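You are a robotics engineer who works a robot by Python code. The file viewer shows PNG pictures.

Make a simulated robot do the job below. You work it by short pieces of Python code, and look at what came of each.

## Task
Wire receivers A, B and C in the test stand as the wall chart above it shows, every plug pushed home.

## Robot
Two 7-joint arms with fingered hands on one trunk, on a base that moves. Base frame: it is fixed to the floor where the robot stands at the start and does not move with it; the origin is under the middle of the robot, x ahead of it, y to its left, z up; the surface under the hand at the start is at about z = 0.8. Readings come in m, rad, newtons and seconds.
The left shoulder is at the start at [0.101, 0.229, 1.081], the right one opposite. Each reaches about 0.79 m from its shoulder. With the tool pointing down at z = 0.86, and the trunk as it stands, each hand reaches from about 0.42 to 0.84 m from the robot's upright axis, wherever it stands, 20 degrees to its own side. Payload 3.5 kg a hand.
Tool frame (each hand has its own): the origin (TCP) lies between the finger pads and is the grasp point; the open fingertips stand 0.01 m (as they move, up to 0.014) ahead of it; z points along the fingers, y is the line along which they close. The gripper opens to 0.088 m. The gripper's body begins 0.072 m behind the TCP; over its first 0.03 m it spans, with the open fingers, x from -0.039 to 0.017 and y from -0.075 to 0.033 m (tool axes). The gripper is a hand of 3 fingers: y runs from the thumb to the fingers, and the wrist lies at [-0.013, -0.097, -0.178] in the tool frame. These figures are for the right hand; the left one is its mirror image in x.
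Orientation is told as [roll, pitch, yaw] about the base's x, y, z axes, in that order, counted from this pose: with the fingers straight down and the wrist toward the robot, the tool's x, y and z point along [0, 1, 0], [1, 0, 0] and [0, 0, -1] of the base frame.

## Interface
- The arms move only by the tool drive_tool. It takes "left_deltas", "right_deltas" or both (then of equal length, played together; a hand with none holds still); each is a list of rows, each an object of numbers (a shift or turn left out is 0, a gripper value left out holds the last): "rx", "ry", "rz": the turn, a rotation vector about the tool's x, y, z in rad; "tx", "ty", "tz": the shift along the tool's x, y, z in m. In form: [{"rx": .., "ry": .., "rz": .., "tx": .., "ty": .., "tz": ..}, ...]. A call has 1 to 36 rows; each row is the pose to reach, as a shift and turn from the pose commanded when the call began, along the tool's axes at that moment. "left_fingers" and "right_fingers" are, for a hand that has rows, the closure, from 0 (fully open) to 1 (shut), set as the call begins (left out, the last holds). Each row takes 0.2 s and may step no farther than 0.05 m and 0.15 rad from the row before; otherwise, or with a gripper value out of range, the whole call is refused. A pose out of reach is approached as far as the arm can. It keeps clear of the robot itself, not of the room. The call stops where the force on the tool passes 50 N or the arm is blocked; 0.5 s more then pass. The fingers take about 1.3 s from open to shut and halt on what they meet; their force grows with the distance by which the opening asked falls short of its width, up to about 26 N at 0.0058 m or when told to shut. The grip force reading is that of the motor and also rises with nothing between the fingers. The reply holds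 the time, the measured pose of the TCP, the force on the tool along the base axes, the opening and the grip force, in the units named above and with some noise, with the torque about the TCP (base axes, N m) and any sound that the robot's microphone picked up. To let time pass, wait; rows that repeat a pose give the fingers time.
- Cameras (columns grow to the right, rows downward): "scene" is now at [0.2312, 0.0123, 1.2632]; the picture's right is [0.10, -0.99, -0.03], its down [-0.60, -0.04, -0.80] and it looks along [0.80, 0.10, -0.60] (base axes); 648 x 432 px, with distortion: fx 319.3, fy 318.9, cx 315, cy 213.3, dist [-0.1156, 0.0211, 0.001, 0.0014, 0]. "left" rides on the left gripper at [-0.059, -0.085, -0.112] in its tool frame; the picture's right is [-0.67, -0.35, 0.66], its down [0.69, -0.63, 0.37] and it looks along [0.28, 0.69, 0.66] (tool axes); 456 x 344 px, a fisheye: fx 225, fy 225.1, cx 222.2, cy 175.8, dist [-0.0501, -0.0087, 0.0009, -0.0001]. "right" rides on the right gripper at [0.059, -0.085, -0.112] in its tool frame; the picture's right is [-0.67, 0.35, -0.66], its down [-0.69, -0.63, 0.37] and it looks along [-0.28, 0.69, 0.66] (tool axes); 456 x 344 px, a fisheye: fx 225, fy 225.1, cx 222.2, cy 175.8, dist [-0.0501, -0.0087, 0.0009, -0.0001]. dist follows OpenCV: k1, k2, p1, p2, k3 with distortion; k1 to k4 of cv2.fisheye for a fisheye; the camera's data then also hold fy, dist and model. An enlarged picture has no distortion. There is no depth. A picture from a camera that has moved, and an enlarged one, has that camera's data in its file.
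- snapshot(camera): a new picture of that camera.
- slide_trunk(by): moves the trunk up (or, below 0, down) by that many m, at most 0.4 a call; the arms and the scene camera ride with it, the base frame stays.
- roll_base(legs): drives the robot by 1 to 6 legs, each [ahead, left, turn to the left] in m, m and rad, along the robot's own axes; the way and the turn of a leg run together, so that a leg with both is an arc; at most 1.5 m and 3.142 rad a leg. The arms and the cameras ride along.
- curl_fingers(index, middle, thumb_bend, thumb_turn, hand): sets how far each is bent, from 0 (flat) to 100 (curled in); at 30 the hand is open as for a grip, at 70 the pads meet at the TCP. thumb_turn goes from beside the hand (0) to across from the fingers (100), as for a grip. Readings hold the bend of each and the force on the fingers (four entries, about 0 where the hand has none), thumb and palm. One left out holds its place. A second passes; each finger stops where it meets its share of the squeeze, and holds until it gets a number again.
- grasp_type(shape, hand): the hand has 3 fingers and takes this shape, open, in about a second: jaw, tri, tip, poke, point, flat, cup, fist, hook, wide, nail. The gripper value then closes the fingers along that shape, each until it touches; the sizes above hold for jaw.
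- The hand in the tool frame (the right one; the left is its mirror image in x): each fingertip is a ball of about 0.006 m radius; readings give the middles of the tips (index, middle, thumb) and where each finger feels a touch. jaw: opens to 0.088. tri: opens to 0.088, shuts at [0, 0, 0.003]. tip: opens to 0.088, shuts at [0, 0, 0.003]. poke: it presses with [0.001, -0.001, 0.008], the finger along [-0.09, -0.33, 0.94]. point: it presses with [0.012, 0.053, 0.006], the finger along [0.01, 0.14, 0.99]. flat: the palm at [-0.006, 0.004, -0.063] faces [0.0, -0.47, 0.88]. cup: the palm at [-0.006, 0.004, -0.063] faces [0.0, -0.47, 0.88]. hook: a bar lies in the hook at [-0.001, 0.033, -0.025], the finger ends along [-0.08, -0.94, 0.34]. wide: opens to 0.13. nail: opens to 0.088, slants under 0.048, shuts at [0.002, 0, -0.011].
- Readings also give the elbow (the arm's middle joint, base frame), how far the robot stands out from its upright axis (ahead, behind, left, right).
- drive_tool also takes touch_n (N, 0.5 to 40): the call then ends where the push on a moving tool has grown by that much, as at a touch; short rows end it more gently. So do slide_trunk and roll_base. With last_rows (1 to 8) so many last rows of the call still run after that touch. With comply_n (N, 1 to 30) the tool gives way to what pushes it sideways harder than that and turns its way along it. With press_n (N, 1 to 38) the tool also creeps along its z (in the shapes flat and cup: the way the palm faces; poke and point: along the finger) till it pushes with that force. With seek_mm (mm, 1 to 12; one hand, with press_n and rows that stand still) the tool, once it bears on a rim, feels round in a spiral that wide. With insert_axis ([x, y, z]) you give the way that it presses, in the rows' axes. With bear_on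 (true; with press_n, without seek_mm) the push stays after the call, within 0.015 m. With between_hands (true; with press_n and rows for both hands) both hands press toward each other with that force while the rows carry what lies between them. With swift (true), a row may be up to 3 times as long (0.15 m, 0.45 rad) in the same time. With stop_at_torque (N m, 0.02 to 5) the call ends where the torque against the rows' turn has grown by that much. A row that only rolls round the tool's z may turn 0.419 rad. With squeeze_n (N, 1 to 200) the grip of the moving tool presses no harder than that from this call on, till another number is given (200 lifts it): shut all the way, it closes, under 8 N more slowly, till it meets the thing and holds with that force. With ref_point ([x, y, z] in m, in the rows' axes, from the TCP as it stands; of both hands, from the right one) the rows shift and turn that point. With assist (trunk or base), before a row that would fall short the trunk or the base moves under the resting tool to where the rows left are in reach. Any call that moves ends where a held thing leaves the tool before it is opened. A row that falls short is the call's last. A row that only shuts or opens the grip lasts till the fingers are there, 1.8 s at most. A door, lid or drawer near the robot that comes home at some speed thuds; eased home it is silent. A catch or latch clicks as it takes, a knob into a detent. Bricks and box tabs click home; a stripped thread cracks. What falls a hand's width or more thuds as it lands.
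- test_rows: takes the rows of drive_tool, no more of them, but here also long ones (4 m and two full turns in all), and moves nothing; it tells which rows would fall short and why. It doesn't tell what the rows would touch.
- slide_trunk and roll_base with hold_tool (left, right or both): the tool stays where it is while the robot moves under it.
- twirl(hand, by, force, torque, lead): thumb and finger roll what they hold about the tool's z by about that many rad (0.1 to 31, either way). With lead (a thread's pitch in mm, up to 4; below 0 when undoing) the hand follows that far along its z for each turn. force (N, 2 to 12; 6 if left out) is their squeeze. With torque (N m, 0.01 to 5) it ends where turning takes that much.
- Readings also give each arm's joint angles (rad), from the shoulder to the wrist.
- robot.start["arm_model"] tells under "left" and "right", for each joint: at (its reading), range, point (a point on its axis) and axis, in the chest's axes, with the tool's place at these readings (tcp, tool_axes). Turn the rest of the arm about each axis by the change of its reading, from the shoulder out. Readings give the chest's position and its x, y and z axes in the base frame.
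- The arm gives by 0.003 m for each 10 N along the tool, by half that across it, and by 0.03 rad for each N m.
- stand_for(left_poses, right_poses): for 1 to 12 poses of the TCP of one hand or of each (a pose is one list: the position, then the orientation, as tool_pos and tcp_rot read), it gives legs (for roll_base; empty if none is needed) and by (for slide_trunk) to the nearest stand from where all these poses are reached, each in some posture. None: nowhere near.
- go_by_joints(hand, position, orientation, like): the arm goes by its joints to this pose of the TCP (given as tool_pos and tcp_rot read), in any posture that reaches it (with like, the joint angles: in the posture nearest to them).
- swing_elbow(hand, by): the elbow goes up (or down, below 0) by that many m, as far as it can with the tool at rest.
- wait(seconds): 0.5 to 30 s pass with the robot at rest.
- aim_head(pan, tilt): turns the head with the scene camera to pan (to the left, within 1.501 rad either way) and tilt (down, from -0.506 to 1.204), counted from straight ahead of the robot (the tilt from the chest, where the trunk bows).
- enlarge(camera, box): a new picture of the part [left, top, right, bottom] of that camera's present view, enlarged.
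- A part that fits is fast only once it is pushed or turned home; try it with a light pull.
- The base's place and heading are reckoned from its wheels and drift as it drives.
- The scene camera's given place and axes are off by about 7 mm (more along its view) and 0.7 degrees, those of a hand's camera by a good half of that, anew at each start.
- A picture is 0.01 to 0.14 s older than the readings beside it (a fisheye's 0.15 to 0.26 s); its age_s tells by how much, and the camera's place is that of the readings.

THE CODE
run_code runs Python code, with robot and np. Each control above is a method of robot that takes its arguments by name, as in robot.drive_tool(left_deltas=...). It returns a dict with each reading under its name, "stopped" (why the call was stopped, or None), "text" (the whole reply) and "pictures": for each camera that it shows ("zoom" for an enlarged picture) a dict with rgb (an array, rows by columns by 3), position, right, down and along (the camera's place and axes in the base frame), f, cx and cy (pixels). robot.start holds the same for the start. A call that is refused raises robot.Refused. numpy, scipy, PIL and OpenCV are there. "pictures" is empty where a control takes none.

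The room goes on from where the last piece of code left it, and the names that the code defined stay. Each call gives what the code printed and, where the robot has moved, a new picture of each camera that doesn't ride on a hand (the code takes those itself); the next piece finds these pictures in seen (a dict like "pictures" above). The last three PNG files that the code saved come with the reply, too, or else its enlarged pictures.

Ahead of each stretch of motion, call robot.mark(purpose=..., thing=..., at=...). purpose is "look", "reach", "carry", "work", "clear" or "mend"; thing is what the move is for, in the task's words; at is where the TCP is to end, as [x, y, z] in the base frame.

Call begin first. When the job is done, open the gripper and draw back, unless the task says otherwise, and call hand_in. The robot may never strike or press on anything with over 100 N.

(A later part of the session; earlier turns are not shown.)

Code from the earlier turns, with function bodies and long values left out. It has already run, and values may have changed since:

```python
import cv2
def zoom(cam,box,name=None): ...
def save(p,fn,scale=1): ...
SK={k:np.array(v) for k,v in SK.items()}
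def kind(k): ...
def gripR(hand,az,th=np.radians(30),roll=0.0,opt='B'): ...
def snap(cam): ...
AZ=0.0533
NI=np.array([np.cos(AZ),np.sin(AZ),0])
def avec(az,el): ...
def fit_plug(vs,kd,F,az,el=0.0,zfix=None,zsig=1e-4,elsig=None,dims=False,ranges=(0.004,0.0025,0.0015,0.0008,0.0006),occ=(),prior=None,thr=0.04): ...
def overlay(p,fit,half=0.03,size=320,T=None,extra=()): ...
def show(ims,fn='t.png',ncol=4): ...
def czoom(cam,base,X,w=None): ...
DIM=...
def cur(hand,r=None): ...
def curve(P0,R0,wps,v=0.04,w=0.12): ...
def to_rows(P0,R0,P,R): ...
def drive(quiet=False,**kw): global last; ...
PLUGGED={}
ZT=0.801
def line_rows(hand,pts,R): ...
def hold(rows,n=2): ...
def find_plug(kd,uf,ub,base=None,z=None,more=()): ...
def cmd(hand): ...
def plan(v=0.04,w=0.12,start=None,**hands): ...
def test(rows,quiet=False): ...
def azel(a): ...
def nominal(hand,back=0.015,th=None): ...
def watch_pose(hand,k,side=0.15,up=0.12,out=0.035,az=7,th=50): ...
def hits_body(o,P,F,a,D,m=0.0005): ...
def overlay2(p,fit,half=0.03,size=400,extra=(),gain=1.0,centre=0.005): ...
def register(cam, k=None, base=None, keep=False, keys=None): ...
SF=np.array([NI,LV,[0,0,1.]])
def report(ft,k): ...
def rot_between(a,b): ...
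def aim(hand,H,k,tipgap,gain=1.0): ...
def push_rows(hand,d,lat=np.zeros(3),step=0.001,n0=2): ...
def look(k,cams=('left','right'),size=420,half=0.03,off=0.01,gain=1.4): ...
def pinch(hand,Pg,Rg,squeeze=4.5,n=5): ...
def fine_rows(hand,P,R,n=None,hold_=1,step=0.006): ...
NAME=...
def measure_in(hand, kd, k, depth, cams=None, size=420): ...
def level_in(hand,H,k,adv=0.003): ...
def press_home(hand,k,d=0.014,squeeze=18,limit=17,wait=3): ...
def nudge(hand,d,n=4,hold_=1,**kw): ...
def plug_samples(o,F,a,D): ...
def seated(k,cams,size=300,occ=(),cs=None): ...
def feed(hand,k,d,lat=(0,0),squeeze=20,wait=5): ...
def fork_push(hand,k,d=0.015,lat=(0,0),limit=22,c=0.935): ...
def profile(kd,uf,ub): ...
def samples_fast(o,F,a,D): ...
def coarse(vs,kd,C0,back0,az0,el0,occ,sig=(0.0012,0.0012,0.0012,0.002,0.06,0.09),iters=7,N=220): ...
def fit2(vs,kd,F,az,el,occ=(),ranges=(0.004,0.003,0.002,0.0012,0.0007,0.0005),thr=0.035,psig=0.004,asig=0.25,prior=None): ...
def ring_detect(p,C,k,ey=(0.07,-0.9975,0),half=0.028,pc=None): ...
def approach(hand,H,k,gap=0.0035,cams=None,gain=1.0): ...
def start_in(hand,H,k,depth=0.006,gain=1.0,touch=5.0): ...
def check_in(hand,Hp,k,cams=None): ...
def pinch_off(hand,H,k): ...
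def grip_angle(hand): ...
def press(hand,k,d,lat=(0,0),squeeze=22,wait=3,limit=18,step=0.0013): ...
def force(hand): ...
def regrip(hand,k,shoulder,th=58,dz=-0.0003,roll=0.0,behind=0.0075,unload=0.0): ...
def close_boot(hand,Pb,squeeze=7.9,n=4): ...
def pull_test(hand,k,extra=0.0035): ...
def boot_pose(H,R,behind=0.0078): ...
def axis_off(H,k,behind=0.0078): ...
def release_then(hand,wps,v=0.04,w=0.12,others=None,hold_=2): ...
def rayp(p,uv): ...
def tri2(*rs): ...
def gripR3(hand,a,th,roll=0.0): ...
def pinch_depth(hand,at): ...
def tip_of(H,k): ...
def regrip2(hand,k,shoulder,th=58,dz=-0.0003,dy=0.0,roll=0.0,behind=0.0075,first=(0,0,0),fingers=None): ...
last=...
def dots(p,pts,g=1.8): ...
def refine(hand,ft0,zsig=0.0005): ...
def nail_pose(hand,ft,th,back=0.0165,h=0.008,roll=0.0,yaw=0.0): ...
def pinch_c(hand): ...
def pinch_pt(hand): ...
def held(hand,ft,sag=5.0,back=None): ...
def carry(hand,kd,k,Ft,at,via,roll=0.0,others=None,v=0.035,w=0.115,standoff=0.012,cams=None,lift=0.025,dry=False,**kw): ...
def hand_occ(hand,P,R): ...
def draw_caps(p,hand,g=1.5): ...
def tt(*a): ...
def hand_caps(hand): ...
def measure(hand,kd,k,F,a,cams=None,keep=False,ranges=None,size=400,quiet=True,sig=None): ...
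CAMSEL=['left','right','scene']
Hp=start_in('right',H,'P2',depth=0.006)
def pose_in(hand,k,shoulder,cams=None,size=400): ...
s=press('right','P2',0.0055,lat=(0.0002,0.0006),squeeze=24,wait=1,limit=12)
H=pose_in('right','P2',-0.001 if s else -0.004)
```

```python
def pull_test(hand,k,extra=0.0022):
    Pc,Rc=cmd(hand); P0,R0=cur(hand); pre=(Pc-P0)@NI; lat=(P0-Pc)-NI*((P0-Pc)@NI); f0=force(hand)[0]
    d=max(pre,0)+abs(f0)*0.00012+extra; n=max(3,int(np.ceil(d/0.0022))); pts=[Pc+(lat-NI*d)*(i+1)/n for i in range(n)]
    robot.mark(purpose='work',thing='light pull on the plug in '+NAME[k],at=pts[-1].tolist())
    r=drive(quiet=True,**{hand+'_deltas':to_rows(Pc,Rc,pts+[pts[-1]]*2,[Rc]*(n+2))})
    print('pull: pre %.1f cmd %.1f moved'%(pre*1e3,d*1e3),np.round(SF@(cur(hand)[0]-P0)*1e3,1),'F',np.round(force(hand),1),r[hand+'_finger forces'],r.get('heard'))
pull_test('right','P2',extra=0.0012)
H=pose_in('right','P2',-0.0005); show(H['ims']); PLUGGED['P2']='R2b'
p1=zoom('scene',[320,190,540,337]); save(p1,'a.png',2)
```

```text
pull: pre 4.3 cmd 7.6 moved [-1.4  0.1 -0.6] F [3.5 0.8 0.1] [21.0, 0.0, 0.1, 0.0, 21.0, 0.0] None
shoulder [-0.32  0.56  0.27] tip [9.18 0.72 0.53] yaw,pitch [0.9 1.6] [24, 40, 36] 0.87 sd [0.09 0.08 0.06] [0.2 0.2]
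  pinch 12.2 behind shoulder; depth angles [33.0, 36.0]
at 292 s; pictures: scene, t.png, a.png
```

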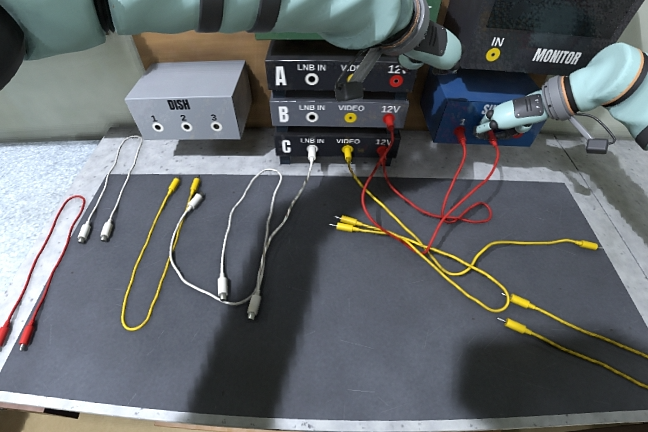

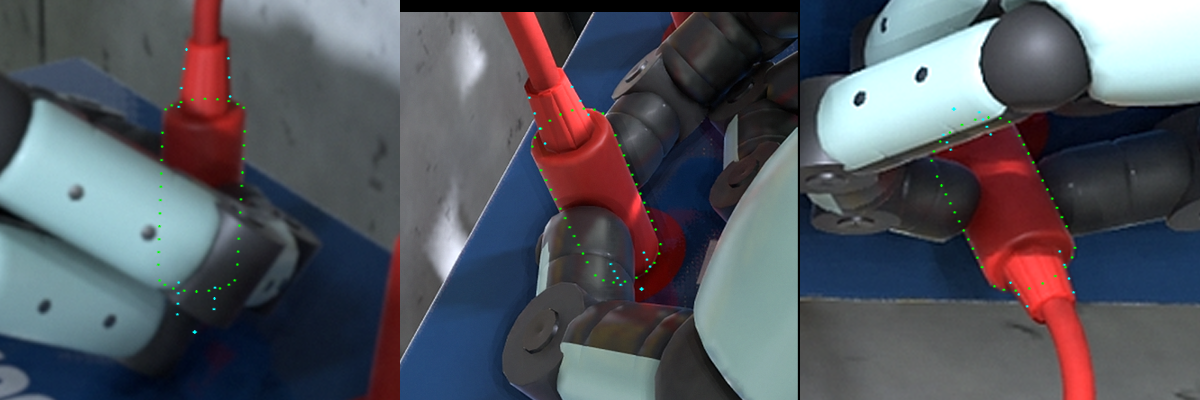

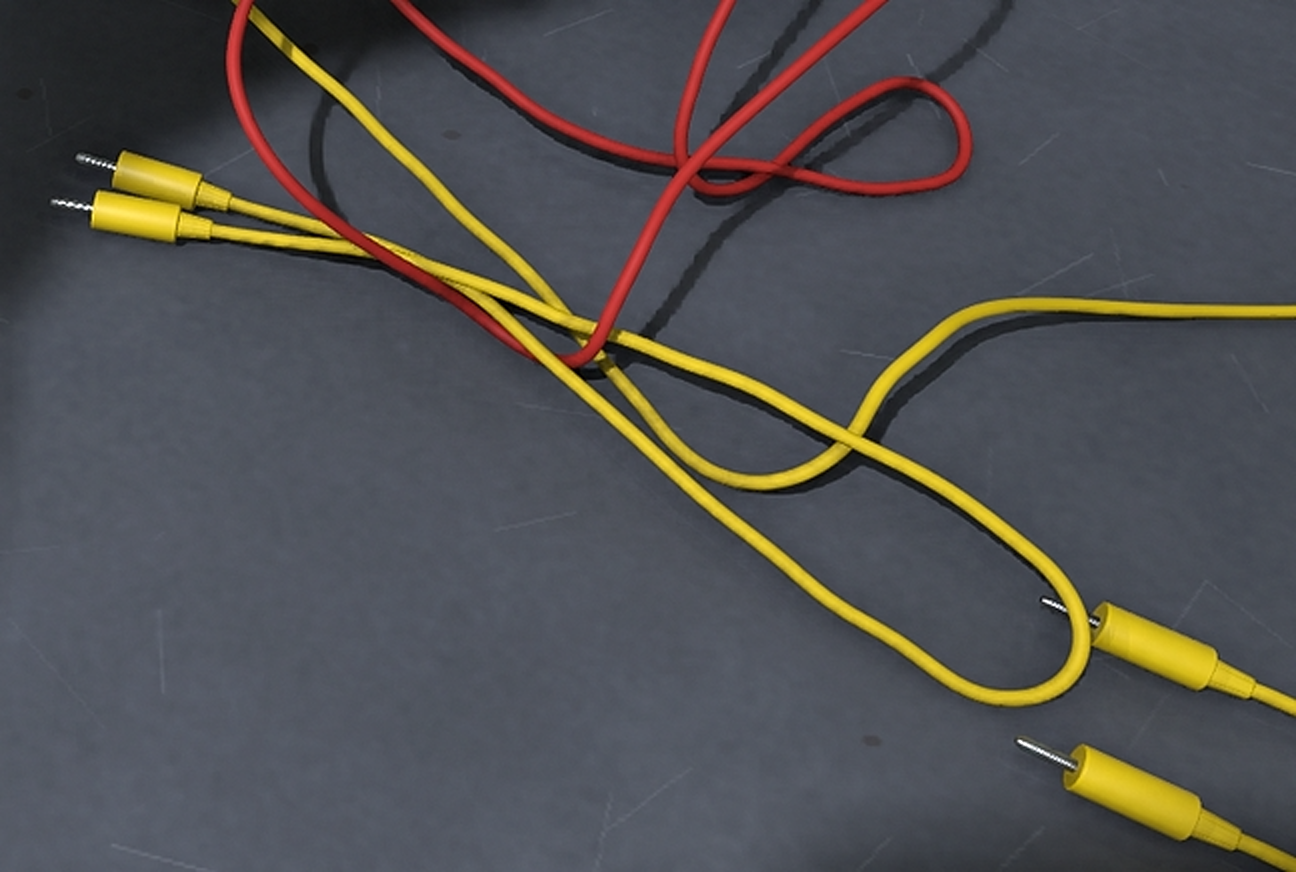

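```python
b=snap('scene')
fa=find_plug('Y',(340,219),(353,222),b); fb=find_plug('Y',(336,226),(350,227),b)
la=np.cross([0,0,1.],fa['a']); print('b rel a (along,left)',(fb['F']-fa['F'])@fa['a'],(fb['F']-fa['F'])@la,(fb['F']-fb['a']*0.0255-fa['F'])@la)
def release(hand,wps,fingers=0.72,v=0.04,w=0.12,others=None,hold_=0,back=0.016,thing='plug',go=True):
    Pc,Rc=cmd(hand); P0,R0=cur(hand); Pr=P0.copy()
    first=[(Pr-Rc[:,2]*back-NI*0.004,Rc)]
    rows=plan(v=v,w=w,start={hand:(Pr,Rc)},**{hand:first+wps},**(others or {}))
    z=dict(tx=0.0); r0=to_rows(Pc,Rc,[Pr,Pr],[Rc]*2)
    rows=hold({k:(r0 if k.startswith(hand) else [z]*2)+v_ for k,v_ in rows.items()},hold_)
    return rows
Pw,Rw=watch_pose('left','BV',up=0.05); P1,R1=cur('left')
Pc_=np.array([0.775,-0.035,0.95])
rows=release('right',[(Pc_,gripR('right',np.radians(15),np.radians(30)))],others={'left':[(np.array([0.805,0.22,1.03]),Rw)]})
show([fa['im'],fb['im']])
if test(rows):
    robot.mark(purpose='clear',thing='red plug in SUPPLY 2',at=Pc_.tolist())
    r=drive(**rows,right_fingers=0.72)
```

```text
Y F [0.7246 0.1941 0.8063] az 72.9 [52] 0.83
Y F [0.7081 0.2011 0.8063] az 81.2 [55] 0.58
b rel a (along,left) 0.0018009363252467995 0.017854808029107053 0.014155152626732715
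{'right_deltas': 7, 'left_deltas': 7} every row is in reach
t=294.3 stopped=None
 L P[0.8045, 0.2192, 1.0276] rot[0.872, -0.003, -1.635] F[0.3, 0.5, 0.3] w=0.0282 g=0.0 q[2.2, 0.93, -1.74, 1.65, 1.69, -0.41, -0.5] el[0.51, 0.55, 1.2]
 R P[0.7738, -0.0362, 0.9497] rot[-0.522, -0.004, 1.832] F[-0.7, 0.4, 0.2] w=0.0244 g=0.0 q[1.21, 1.32, -0.66, 1.57, -1.49, 1.39, 1.24] el[0.47, -0.27, 1.05]
 left joints allow a turn about the tool's z of: [4.014, 0.0] | right joints allow a turn about the tool's z of: [0.873, -3.84]
at 294 s; pictures: scene, t.png
```

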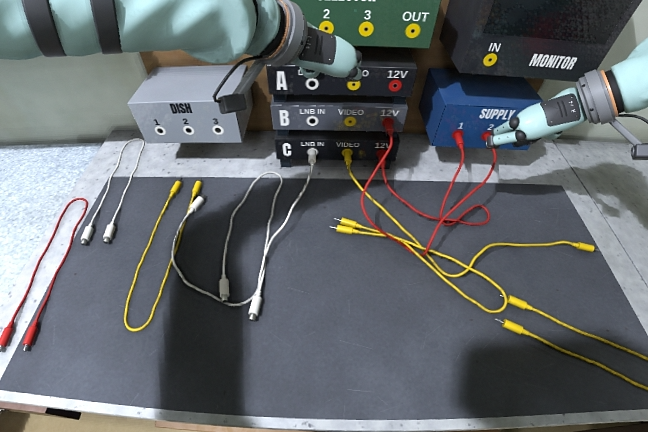

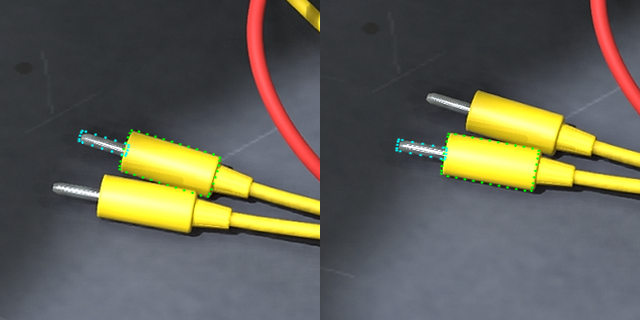

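```python
am=(fa['a']+fb['a']); am/=np.linalg.norm(am); lm=np.cross([0,0,1.],am)
G=(fa['F']-fa['a']*0.011+fb['F']-fb['a']*0.012)/2+lm*0.0005; G[2]=ZT+0.0155
Rk=gripR('left',np.arctan2(am[1],am[0])-np.pi/2,np.radians(15)); ck=np.array([0,-0.0025,0.003])
Pk=G-Rk@ck
Pw,Rw=watch_pose('right','BV',side=0.16,up=0.11); print(Pw,Pk)
rows=hold(plan(v=0.04,w=0.11,left=[(np.array([0.735,0.205,0.93]),gripR('left',np.radians(-10),np.radians(25))),(Pk+[0,0,0.04],Rk),(Pk+[0,0,0.016],Rk)],right=[(Pw,Rw)]),1)
if test(rows):
    robot.mark(purpose='reach',thing='yellow plug lying against the one for receiver B VIDEO',at=(Pk+[0,0,0.016]).tolist())
    r=drive(**rows,left_fingers=0.97); print(r['left_fingertips'])
    P,R=cur('left'); tp=[P+R@np.array(t) for t in np.array(last['left_fingertips'])[[0,2]]]; print(pinch_pt('left')-G)
    bs=snap('scene'); ps=czoom('scene',bs,G,70); v=snap('left'); pl=czoom('left',v,G,60)
    show([dots(ps,tp+[G,fa['F'],fb['F']],1.2),dots(pl,tp+[G,fa['F'],fb['F']],1.2)])
```

```text
[0.827  0.0281 1.0303] [0.712  0.1843 0.8187]
{'left_deltas': 10, 'right_deltas': 10} every row is in reach
t=297.0 stopped=None
 L P[0.7126, 0.1845, 0.8346] rot[0.264, 0.004, -1.796] F[0.2, 1.1, 1.3] w=0.0030 g=0.0 q[1.86, 0.72, -1.64, 1.53, 2.28, -0.72, -0.82] el[0.55, 0.52, 1.1]
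 R P[0.8269, 0.0281, 1.0304] rot[-0.866, -0.005, 1.748] F[0.2, 0.1, 0.1] w=0.0244 g=0.1 q[1.33, 1.22, -0.61, 1.63, -1.67, 1.11, 1.49] el[0.5, -0.24, 1.05]
 left joints allow a turn about the tool's z of: [3.665, -0.349] | right joints allow a turn about the tool's z of: [1.047, -3.84]
[[-0.0006, 0.0078, 0.0034], [0.0067, -0.0031, -0.0387], [0.0, -0.0081, 0.0025]]
[-0.0002 -0.002   0.0159]
at 297 s; pictures: scene, t.png
```

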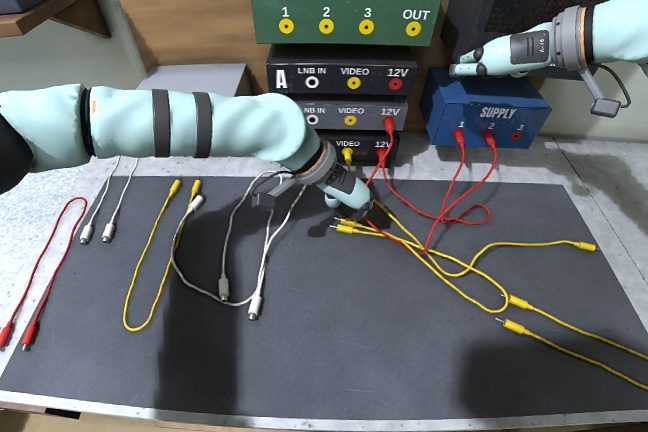

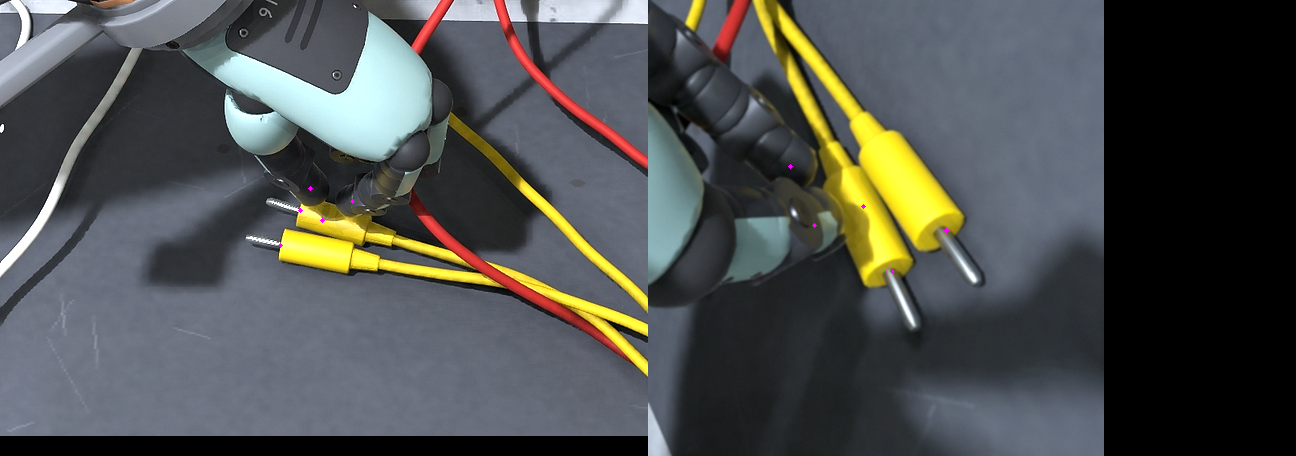

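```python
P0,R0=cur('left'); c=pinch_pt('left')-P0; Gc=G-c+am*0.001
pts=[Gc+[0,0,0.010],Gc+[0,0,0.004],Gc+[0,0,0.0005],Gc+lm*0.003+[0,0,-0.002],Gc+lm*0.008+[0,0,-0.0048]]
for s_,b_ in ((0.015,0.001),(0.023,0.003),(0.031,0.0055),(0.038,0.008),(0.043,0.010)): pts.append(Gc+lm*s_-am*b_+[0,0,-0.0055])
end=pts[-1]; pts+=[end-lm*0.003+[0,0,0.008],end-lm*0.008+[0,0,0.025],end-lm*0.014+[0,0,0.045]]
rows={'left_deltas':line_rows('left',pts,R0)}
if test(rows):
    robot.mark(purpose='work',thing='rake the spare yellow plug aside',at=end.tolist())
    r=drive(**rows,touch_n=10)
    bs=snap('scene'); ps=czoom('scene',bs,G+lm*0.02,110); v=snap('left'); pl=czoom('left',v,G+lm*0.02,110)
    show([ps['rgb'],pl['rgb']])
```

```text
{'left_deltas': 13} every row is in reach
t=302.0 stopped=None
 L P[0.6811, 0.1867, 0.8589] rot[0.264, 0.004, -1.796] F[-0.1, 0.1, 0.1] w=0.0047 g=0.1 q[1.95, 0.78, -1.69, 1.7, 2.22, -0.66, -0.7] el[0.54, 0.53, 1.13]
 R P[0.8268, 0.028, 1.0304] rot[-0.866, -0.005, 1.748] F[-0.2, 0.3, -0.6] w=0.0244 g=0.1 q[1.33, 1.21, -0.61, 1.63, -1.67, 1.11, 1.49] el[0.5, -0.24, 1.05]
 left joints allow a turn about the tool's z of: [3.84, -0.349]
at 302 s; pictures: scene, t.png
```

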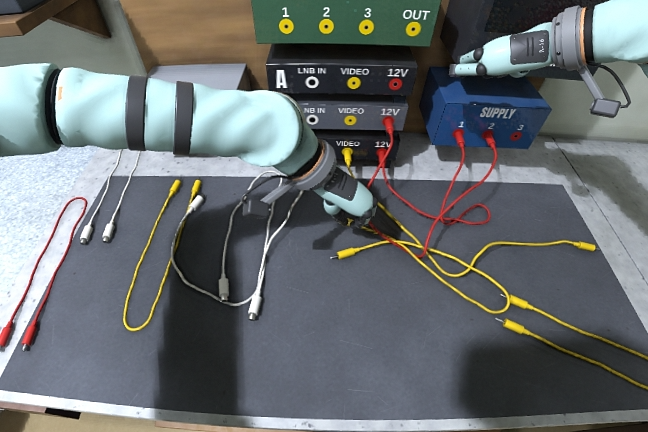

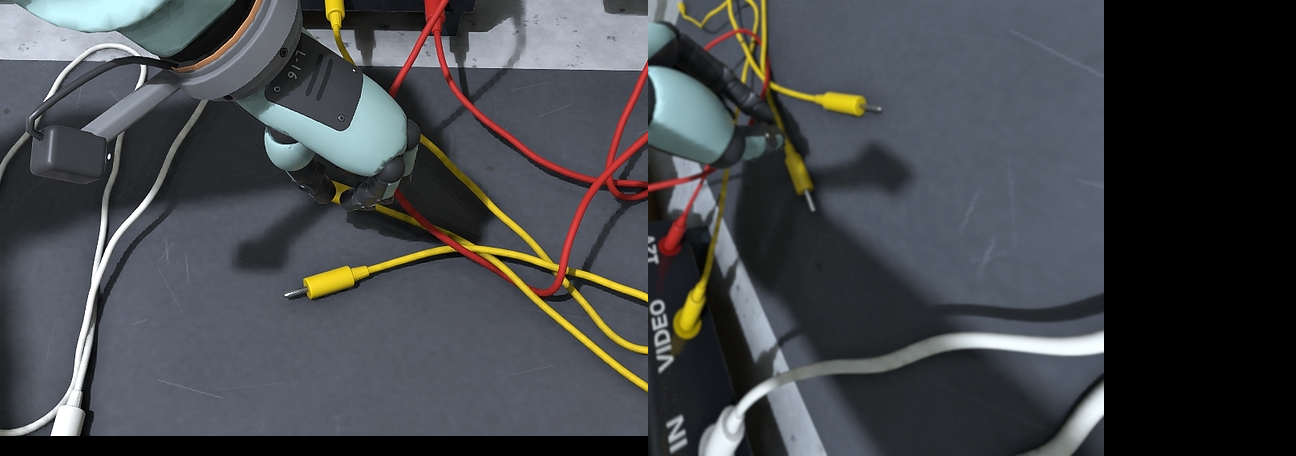

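```python
last=robot.grasp_type(shape='nail',hand='left')
TN=np.radians(33)
def nail_pose(hand,ft,th=None,back=0.018,h=0.008,roll=None,yaw=0.0):
    s=1 if hand=='right' else -1; roll=np.radians(2)*s if roll is None else roll
    R=gripR(hand,ft['az']+yaw,th or TN,roll); C=ft['F']-avec(ft['az'],0)*back; C[2]=ft['F'][2]-DIM[ft['kd']]['r']-0.0008+h
    return C-R@np.array([0.0022*s,-0.0005,-0.011]),R
Pg,Rg=nail_pose('left',fa)
rows=hold(plan(v=0.04,w=0.12,left=[(Pg+[-0.008,0,0.045],gripR('left',np.radians(45),np.radians(28))),(Pg+[0,0,0.022],Rg)]),2)
if test(rows):
    robot.mark(purpose='reach',thing='yellow plug for receiver B VIDEO',at=(Pg+[0,0,0.022]).tolist())
    r=drive(**rows,left_fingers=0.75); print(r['left_fingertips'])
    ft2,ims=refine('left',fa,0.0004); show(ims)
```

```text
{'left_deltas': 17} every row is in reach
t=306.6 stopped=None
 L P[0.723, 0.1838, 0.8221] rot[0.572, -0.037, -0.299] F[-0.2, -0.9, 1.6] w=0.0233 g=0.1 q[2.21, 0.22, -2.01, 1.54, 1.55, -1.47, 1.87] el[0.54, 0.35, 1.16]
 R P[0.8267, 0.0281, 1.0305] rot[-0.866, -0.004, 1.748] F[0.3, -0.5, -0.7] w=0.0244 g=0.0 q[1.33, 1.21, -0.61, 1.63, -1.68, 1.11, 1.49] el[0.5, -0.24, 1.05]
 left_mean force: [0.55, -0.94, 0.75] | right_mean force: [0.21, 0.17, 0.15] | left joints allow a turn about the tool's z of: [2.094, -0.175]
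[[-0.0008, 0.0177, -0.0113], [0.0067, -0.0031, -0.0387], [-0.0013, -0.0183, -0.012]]
hand cam: dF [10.   0.9  0. ] daz -4.7 [57] 0.98
at 307 s; pictures: scene, t.png
```

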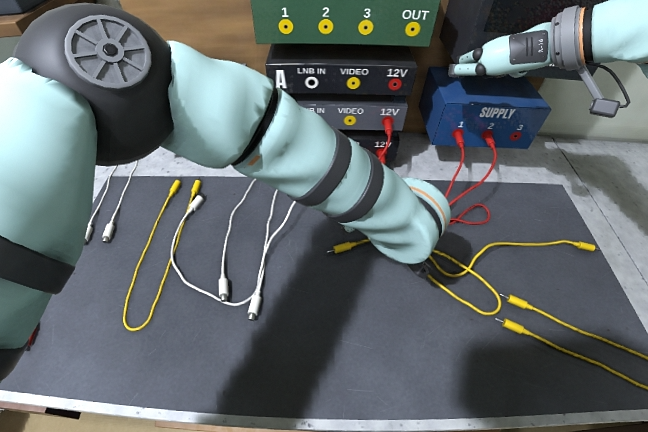

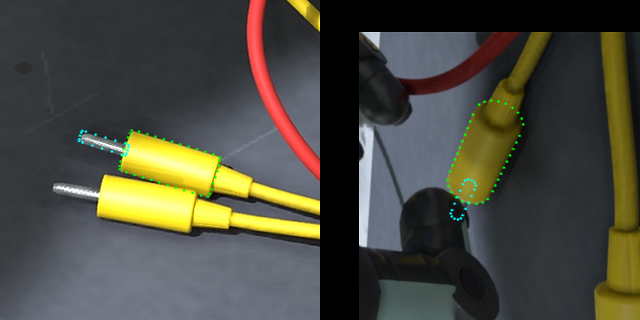

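```python
def nail_pinch(hand,ft,th=None,back=0.018,squeeze=6.0,**kw):
    Pg,Rg=nail_pose(hand,ft,th,back,**kw); P0,R0=cur(hand); top=Pg+[0,0,0.003]
    fn,_=curve(P0,R0,[(np.r_[Pg[:2],max(top[2]+0.008,(P0[2]+top[2])/2)],Rg),(top,Rg)]); n=int(np.ceil(np.linalg.norm(top-P0)/0.005)); P,R=fn(np.linspace(0,1,n+1)[1:])
    zs=np.arange(0.0015,-0.0051,-0.0013); P=list(P)+[Pg+[0,0,z] for z in zs]; R=list(R)+[Rg]*len(zs)
    rows={hand+'_deltas':line_rows(hand,P,R)}
    if not test(rows,quiet=True): return None
    r=drive(quiet=True,**rows,touch_n=2.5); P1,R1=cur(hand); e=P1-Pg
    print('down',r['stopped'] and 'touch','err along,left,z',np.round([e@ft['a'],e@np.cross([0,0,1.],ft['a']),e[2]],4),r[hand+'_finger forces'],r.get(hand+'_touch'))
    if e[2]>0.0035: print('stopped high'); return None
    cor_=R1.T@(-e*[1,1,0])*(np.hypot(*e[:2])>0.0012)
    r=drive(quiet=True,**{hand+'_deltas':[dict(tx=float(cor_[0]),ty=float(cor_[1]),tz=float(cor_[2]))]*5,hand+'_fingers':1.0},squeeze_n=squeeze,press_n=3,insert_axis=(R1.T@np.array([0,0,-1.])).tolist())
    print('shut',r['stopped'],np.round((cur(hand)[0]-P1)*1e3,1),r[hand+'_fingertips'],r[hand+'_finger forces'],r.get(hand+'_touch'),'centre z %.4f'%pinch_pt(hand)[2])
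    return r
def pinch_view(hand,ft):
    P,R=cur(hand); tp=[P+R@np.array(t) for t in np.array(last[hand+'_fingertips'])[[0,2]]]
    v=snap(hand); return dots(czoom(hand,v,(tp[0]+tp[1])/2,55),tp,1.0 if ft['kd']=='W' else 1.5)
r=nail_pinch('left',ft2)
Ft,at=held('left',ft2,sag=2); show([pinch_view('left',ft2)])
```

```text
down touch err along,left,z [-0.0007  0.0007  0.0018] [0.1, 0.0, 0.1, 0.0, 0.0, 0.0] None
shut None [ 0.5  0.5 -2.7] [[-0.002, 0.0146, -0.0111], [0.0079, -0.0021, -0.0487], [-0.0019, -0.0057, -0.0123]] [3.4, 0.0, 0.0, 0.1, 3.2, 0.1] [[0.0011, 0.0113, -0.007], None, [0.0013, -0.001, -0.007]] centre z 0.8075
pinch 18.3 mm behind the shoulder, tilt 31
at 313 s; pictures: scene, t.png
```

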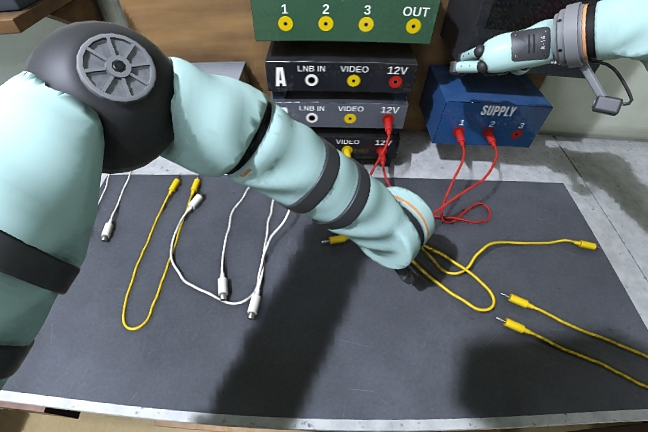

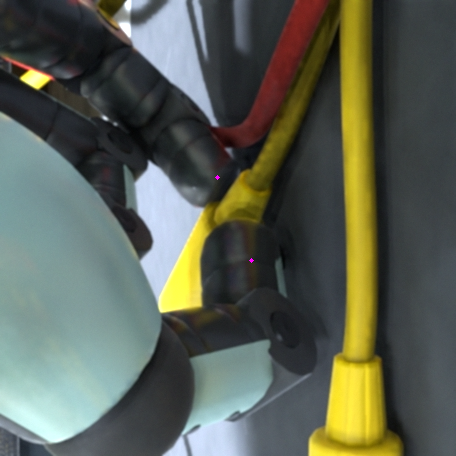

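```python
v=snap('left'); P,R=cur('left'); p=czoom('left',v,ft2['F'],50)
F,a=coarse([p],'Y',ft2['F']+ft2['a']*0.008,0.0,ft2['az'],0,hand_occ('left',P,R),sig=(0.005,0.005,0.0004,0.0001,0.12,0.01))
Hh=fit2([p],'Y',F,*azel(a),occ=hand_occ('left',P,R),ranges=(0.0015,0.001,0.0006),prior=lambda x:np.array([(x[2]-0.8068)/0.0003,x[4]/0.01]))
print(Hh['F'],np.degrees(Hh['az']),Hh['n'],Hh['inl'],'back',(Hh['F']-pinch_pt('left'))@Hh['a'])
vr=snap('right'); pr=czoom('right',vr,Hh['F'],60); bs=snap('scene')
show([overlay2(p,Hh,size=450,gain=1.5,half=0.04),cv2.resize(v['rgb'],None,fx=1.3,fy=1.3),overlay2(pr,Hh,size=450,gain=1.3,half=0.06)])
```

```text
[0.7401 0.2063 0.8068] 69.53982262776292 [1] 1.0 back 0.030846988160676825
at 313 s; pictures: t.png
```

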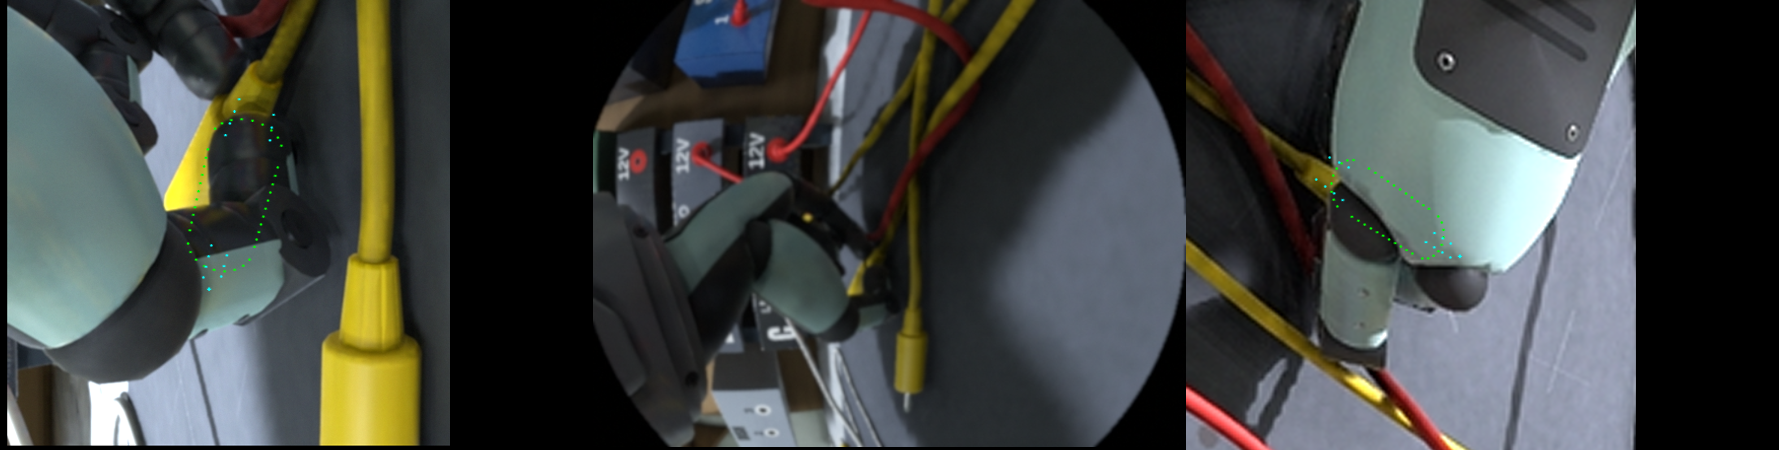

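```python
P0,R0=cur('left'); a_=avec(np.radians(68),0); l_=np.cross([0,0,1.],a_); d=a_*0.012-l_*0.004
robot.mark(purpose='mend',thing='yellow plug for receiver B VIDEO, grip it anew',at=(P0+d).tolist())
pts=[P0+[0,0,0.001],P0+[0,0,0.003]-l_*0.002,P0+d*0.5+[0,0,0.005]-l_*0.002,P0+d+[0,0,0.005],P0+d+[0,0,0.004],P0+d+[0,0,0.004],P0+d+[0,0,0.004]]
r=drive(left_deltas=line_rows('left',pts,R0),left_fingers=0.74); print(r['left_fingertips'],r['left_finger forces'])
v=snap('left'); P,R=cur('left'); p=czoom('left',v,ft2['F'],50)
F,a=coarse([p],'Y',Hh['F'],0.0,ft2['az'],0,hand_occ('left',P,R),sig=(0.005,0.005,0.0004,0.0001,0.12,0.01))
Hh=fit2([p],'Y',F,*azel(a),occ=hand_occ('left',P,R),ranges=(0.0015,0.001,0.0006),prior=lambda x:np.array([(x[2]-0.8068)/0.0003,x[4]/0.01]))
print(Hh['F'],np.degrees(Hh['az']),Hh['n'],Hh['inl'],'back',(Hh['F']-pinch_pt('left'))@Hh['a'],'lat',(Hh['F']-pinch_pt('left'))@l_)
vr=snap('right'); pr=czoom('right',vr,Hh['F'],60)
show([overlay2(p,Hh,size=450,gain=1.5,half=0.04),pinch_view('left',ft2),overlay2(pr,Hh,size=450,gain=1.3,half=0.06)])
```

```text
t=315.4 stopped=None
 L P[0.7397, 0.1954, 0.8039] rot[0.578, -0.036, -0.383] F[0.0, -1.0, 0.2] w=0.0242 g=0.0 q[2.17, 0.26, -2.05, 1.56, 1.42, -1.38, 1.8] el[0.55, 0.37, 1.14]
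 R P[0.8268, 0.0279, 1.0304] rot[-0.866, -0.006, 1.748] F[0.8, 0.2, 0.1] w=0.0244 g=0.0 q[1.34, 1.22, -0.61, 1.63, -1.68, 1.11, 1.49] el[0.5, -0.25, 1.05]
 left_mean force: [-0.63, -0.29, 0.49] | left_touch: [[-0.0029, 0.0137, -0.0074], -, -] | right_mean force: [-0.12, 0.25, -0.61] | left joints allow a turn about the tool's z of: [1.92, -0.349]
[[-0.002, 0.0182, -0.0112], [0.007, -0.0026, -0.0382], [-0.0011, -0.0179, -0.0111]] [0.3, 0.0, 0.0, 0.1, 0.0, 0.0]
code94:78: RuntimeWarning: Mean of empty slice.
  return dict(F=x[:3],az=x[3],el=x[4],a=avec(x[3],x[4]),r=D['r'],L=D['L'],sd=sd,n=[int(t[1].sum()) for t in T],inl=float((abs(r)<2).mean()),T=T,kd=kd)
[0.735  0.2079 0.8068] 59.891370965519684 [0] nan back 0.0158132706196808 lat 0.008876673310167442
at 316 s; pictures: scene, t.png
```

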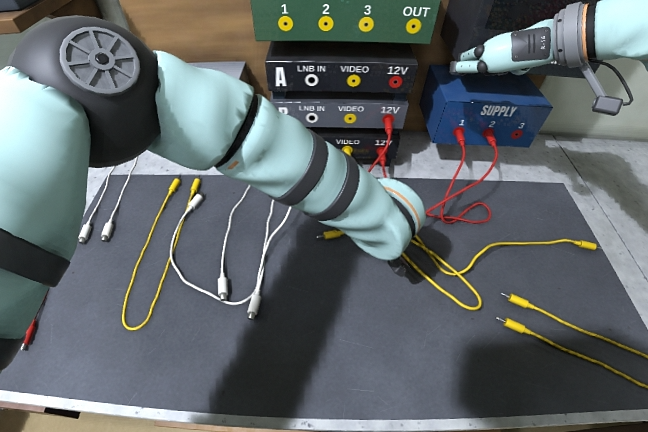

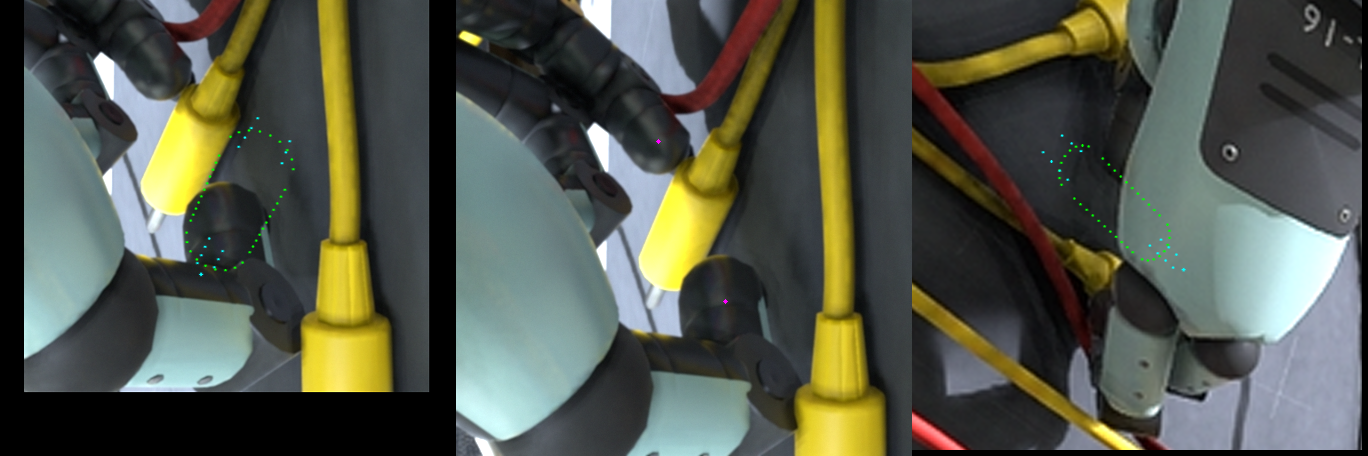

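```python
P,R=cur('left'); tp=[P+R@np.array(t) for t in np.array(last['left_fingertips'])[[0,2]]]
v=snap('left'); pv=czoom('left',v,(tp[0]+tp[1])/2,55)
def onplane(p,uv,z):
    o,d=rayp(p,uv); return o+d*(z-o[2])/d[2]
B=onplane(pv,(250,178),0.8068); Fq=onplane(pv,(213,268),0.8068); print(B,Fq,np.linalg.norm(B-Fq))
az=np.arctan2(*(Fq-B)[1::-1]); F0=B+avec(az,0)*0.0255
Hh=fit_plug([pv],'Y',F0,az,zfix=0.8068,zsig=0.0006,elsig=0.003,ranges=(0.003,0.002,0.001,0.0006))
a_=Hh['a']; l_=np.cross([0,0,1.],a_)
print(Hh['F'],np.degrees(Hh['az']),Hh['n'],Hh['inl'],'back',(Hh['F']-pinch_pt('left'))@a_,'lat',(Hh['F']-pinch_pt('left'))@l_, tp)
vr=snap('right'); pr=czoom('right',vr,Hh['F']+[0.03,-0.04,0.02],150)
bs=snap('scene'); ps=czoom('scene',bs,np.array([0.76,0.08,0.84]),170)
show([overlay(pv,Hh,half=0.04,size=450),dots(pr,[Hh['F']]+tp,1.4),ps['rgb']])
```

```text
[0.7435 0.1852 0.8068] [0.7595 0.2119 0.8068] 0.031088073996592153
[0.7574 0.2093 0.8077] 55.55922818083507 [53] 0.8490566037735849 back 0.028722534122994196 lat -0.0052974322492570025 [array([0.7534, 0.1815, 0.8128]), array([0.7202, 0.1957, 0.8119])]
at 316 s; pictures: t.png
```

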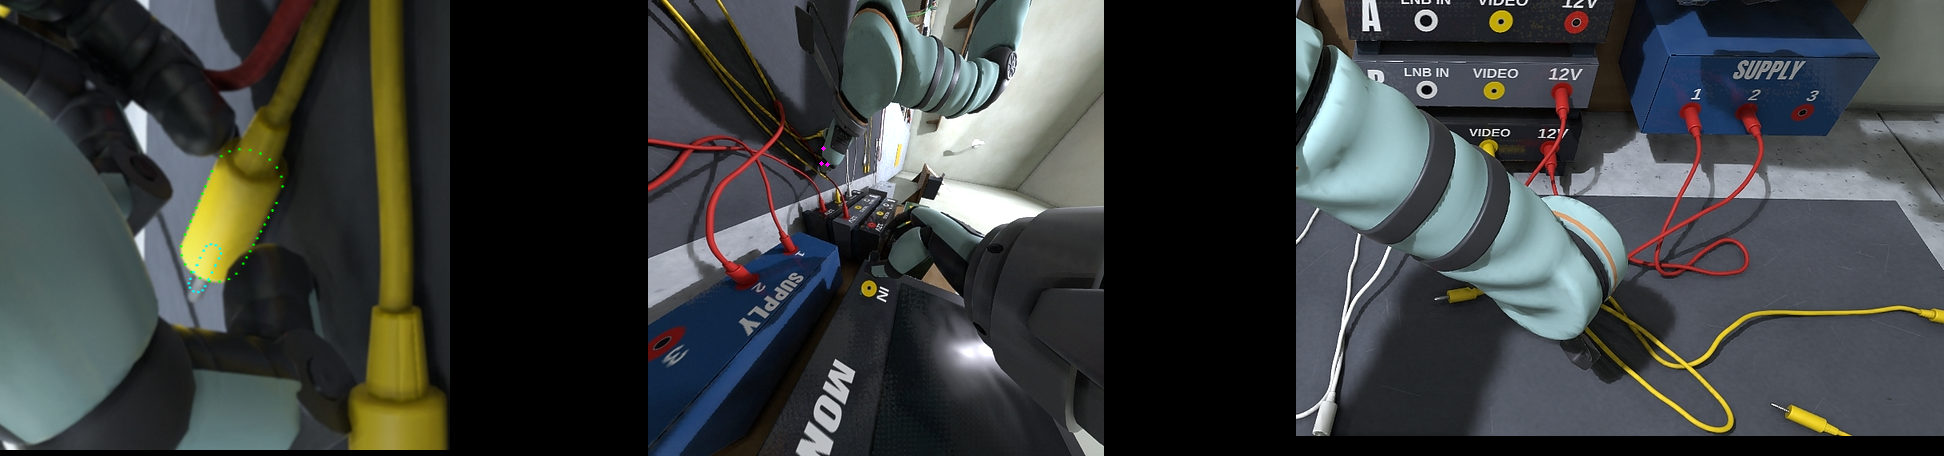

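```python
P0,R0=cur('left'); Rn=gripR('left',np.radians(48),TN)
Pn=P0+[-0.018,0.03,0.07]
rows=hold(plan(v=0.03,w=0.1,left=[(P0+[-0.003,0.002,0.03],R0),(Pn,Rn)]),2)
if test(rows):
    robot.mark(purpose='mend',thing='free the red cord from under the finger',at=Pn.tolist())
    r=drive(**rows)
    v=snap('left'); pv=czoom('left',v,Hh['F']-Hh['a']*0.02,110); vr=snap('right'); pr=czoom('right',vr,Hh['F']+[0.0,-0.04,0.02],80)
    show([dots(pv,[Hh['F']],1.3),dots(pr,[Hh['F']],1.3)])
```

```text
{'left_deltas': 9} every row is in reach
t=317.8 stopped=None
 L P[0.7216, 0.2262, 0.8733] rot[0.574, -0.002, -0.73] F[0.3, -0.6, 0.3] w=0.0230 g=0.0 q[2.26, 0.6, -1.97, 1.9, 1.22, -1.19, 1.49] el[0.53, 0.46, 1.2]
 R P[0.8269, 0.0278, 1.0303] rot[-0.867, -0.006, 1.75] F[-0.1, -1.1, 0.2] w=0.0244 g=0.1 q[1.34, 1.22, -0.61, 1.63, -1.68, 1.11, 1.49] el[0.5, -0.25, 1.05]
 left_mean force: [-0.04, 0.38, -0.01] | right_mean force: [-0.28, -0.16, 0.2] | left joints allow a turn about the tool's z of: [2.443, -1.047]
at 318 s; pictures: scene, t.png
```

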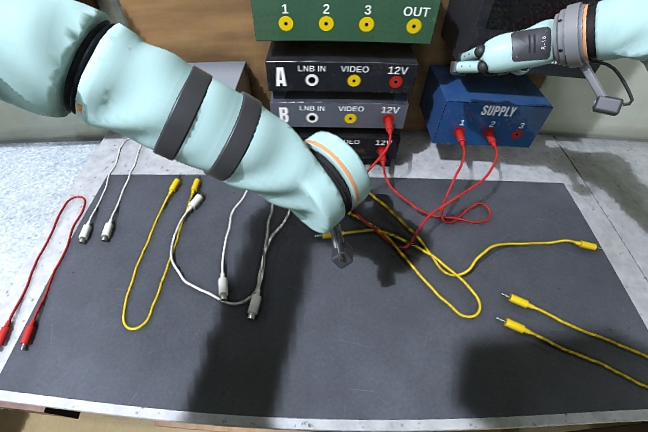

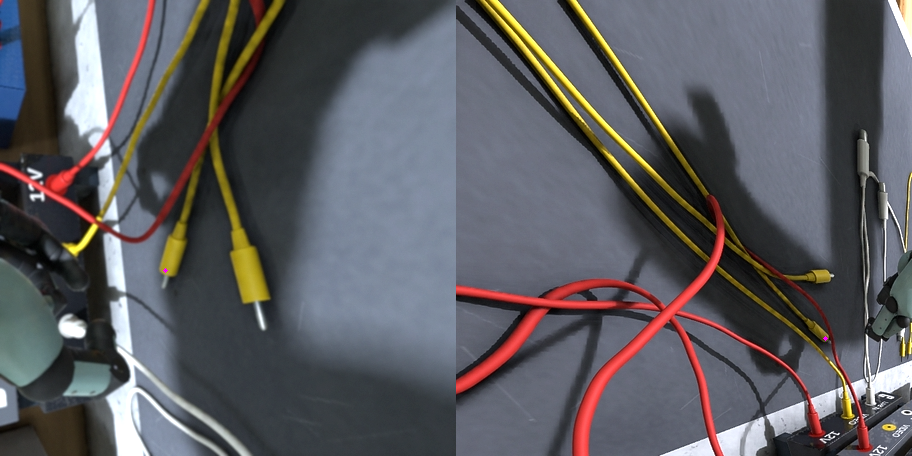

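```python
def curve_tri(pA,ua,pB,ub):
    ub=np.array(ub,float); s=np.linspace(0,len(ub)-1,300); U=np.c_[np.interp(s,range(len(ub)),ub[:,0]),np.interp(s,range(len(ub)),ub[:,1])]
    out=[]
    for u in ua:
        c=[tri2(rayp(pA,u),rayp(pB,w)) for w in U]; i=int(np.argmin([e[0] for _,e in c])); out.append(np.r_[c[i][0],c[i][1][0]])
    return np.array(out)
print(np.round(curve_tri(pv,[(0,168),(50,190),(100,222),(140,240),(165,212),(200,150),(240,80)],pr,[(408,415),(406,405),(394,385),(379,355),(372,325),(352,293),(319,275),(289,250),(265,225)]),3))
def plug_from(p,kd,uf,ub,z=None):
    z=z or ZT+DIM[kd]['r']; B=onplane(p,ub,z); Fq=onplane(p,uf,z); az=np.arctan2(*(Fq-B)[1::-1]); return (B+Fq)/2+avec(az,0)*0.0125,az
out=[]
for uf,ub in (((167,272),(176,238)),((256,298),(244,250))):
    F0,az=plug_from(pv,'Y',uf,ub); p=czoom('left',v,F0,35)
    f=fit_plug([p],'Y',F0,az,zfix=0.8068,zsig=0.0005,elsig=0.003,ranges=(0.004,0.003,0.002,0.001,0.0006)); f['im']=overlay(p,f,half=0.04,size=320); out.append(f)
    print(f['F'],np.degrees(f['az']),f['n'],f['inl'])
fa,fb=out; show([fa['im'],fb['im']])
```

```text
[[0.796 0.131 0.908 0.   ]
 [0.778 0.15  0.879 0.   ]
 [0.766 0.174 0.85  0.   ]
 [0.745 0.189 0.834 0.   ]
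 [0.722 0.176 0.83  0.   ]
 [0.704 0.147 0.819 0.   ]
 [0.686 0.118 0.807 0.   ]]
[0.7542 0.2103 0.8081] 57.84607412912659 [57] 1.0
[0.6854 0.2251 0.8095] 101.86769841135056 [57] 0.9824561403508771
at 318 s; pictures: t.png
```

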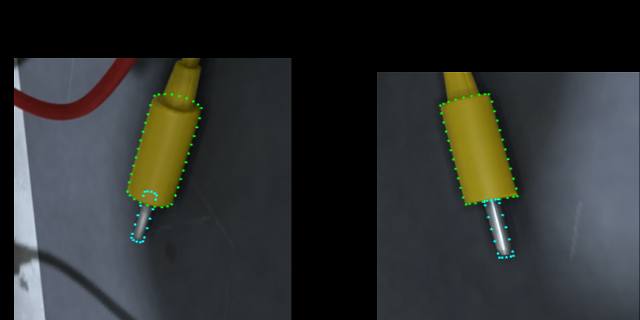

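```python
fa['F'][2]=0.8068
Pg,Rg=nail_pose('left',fa); off=Pg-(fa['F']-fa['a']*0.018); off[2]=Pg[2]-0.808
rows=hold(plan(v=0.02,w=0.08,left=[(np.array([0.722,0.247,0.85])+off,Rg),(np.array([0.728,0.235,0.828])+off,Rg),(Pg+[0,0,0.016],Rg)]),2)
if test(rows):
    robot.mark(purpose='reach',thing='yellow plug for receiver B VIDEO',at=(Pg+[0,0,0.016]).tolist())
    r=drive(**rows); print(r['left_fingertips'],r['left_finger forces'])
    fa['im']=out[0]['im']; ft2,ims=refine('left',fa,0.0004)
    v=snap('left'); pv=czoom('left',v,fa['F']-fa['a']*0.03,100); vr=snap('right'); pr=czoom('right',vr,fa['F']+[0.0,-0.04,0.02],60)
    show([ims[1],dots(pv,[fa['F']],1.3),dots(pr,[fa['F']],1.3)])
```

```text
{'left_deltas': 10} every row is in reach
t=319.9 stopped=None
 L P[0.7499, 0.2009, 0.8161] rot[0.578, -0.034, -0.56] F[0.0, 0.0, 0.0] w=0.0229 g=0.1 q[2.14, 0.38, -2.0, 1.63, 1.24, -1.27, 1.65] el[0.55, 0.4, 1.15]
 R P[0.8269, 0.0282, 1.0303] rot[-0.867, -0.004, 1.75] F[-0.4, 0.5, -0.6] w=0.0244 g=0.0 q[1.33, 1.21, -0.61, 1.63, -1.68, 1.11, 1.49] el[0.5, -0.25, 1.05]
 left_mean force: [0.05, 0.22, -0.15] | right_mean force: [0.18, 0.13, 0.29] | left joints allow a turn about the tool's z of: [1.92, -0.873]
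[[-0.0022, 0.0164, -0.0097], [0.007, -0.0026, -0.0382], [-0.0011, -0.0179, -0.0111]] [0.1, 0.1, 0.0, 0.0, 0.0, 0.0]
hand cam: dF [ 2.9 -1.8 -0.5] daz -2.1 [54] 0.94
at 320 s; pictures: scene, t.png
```

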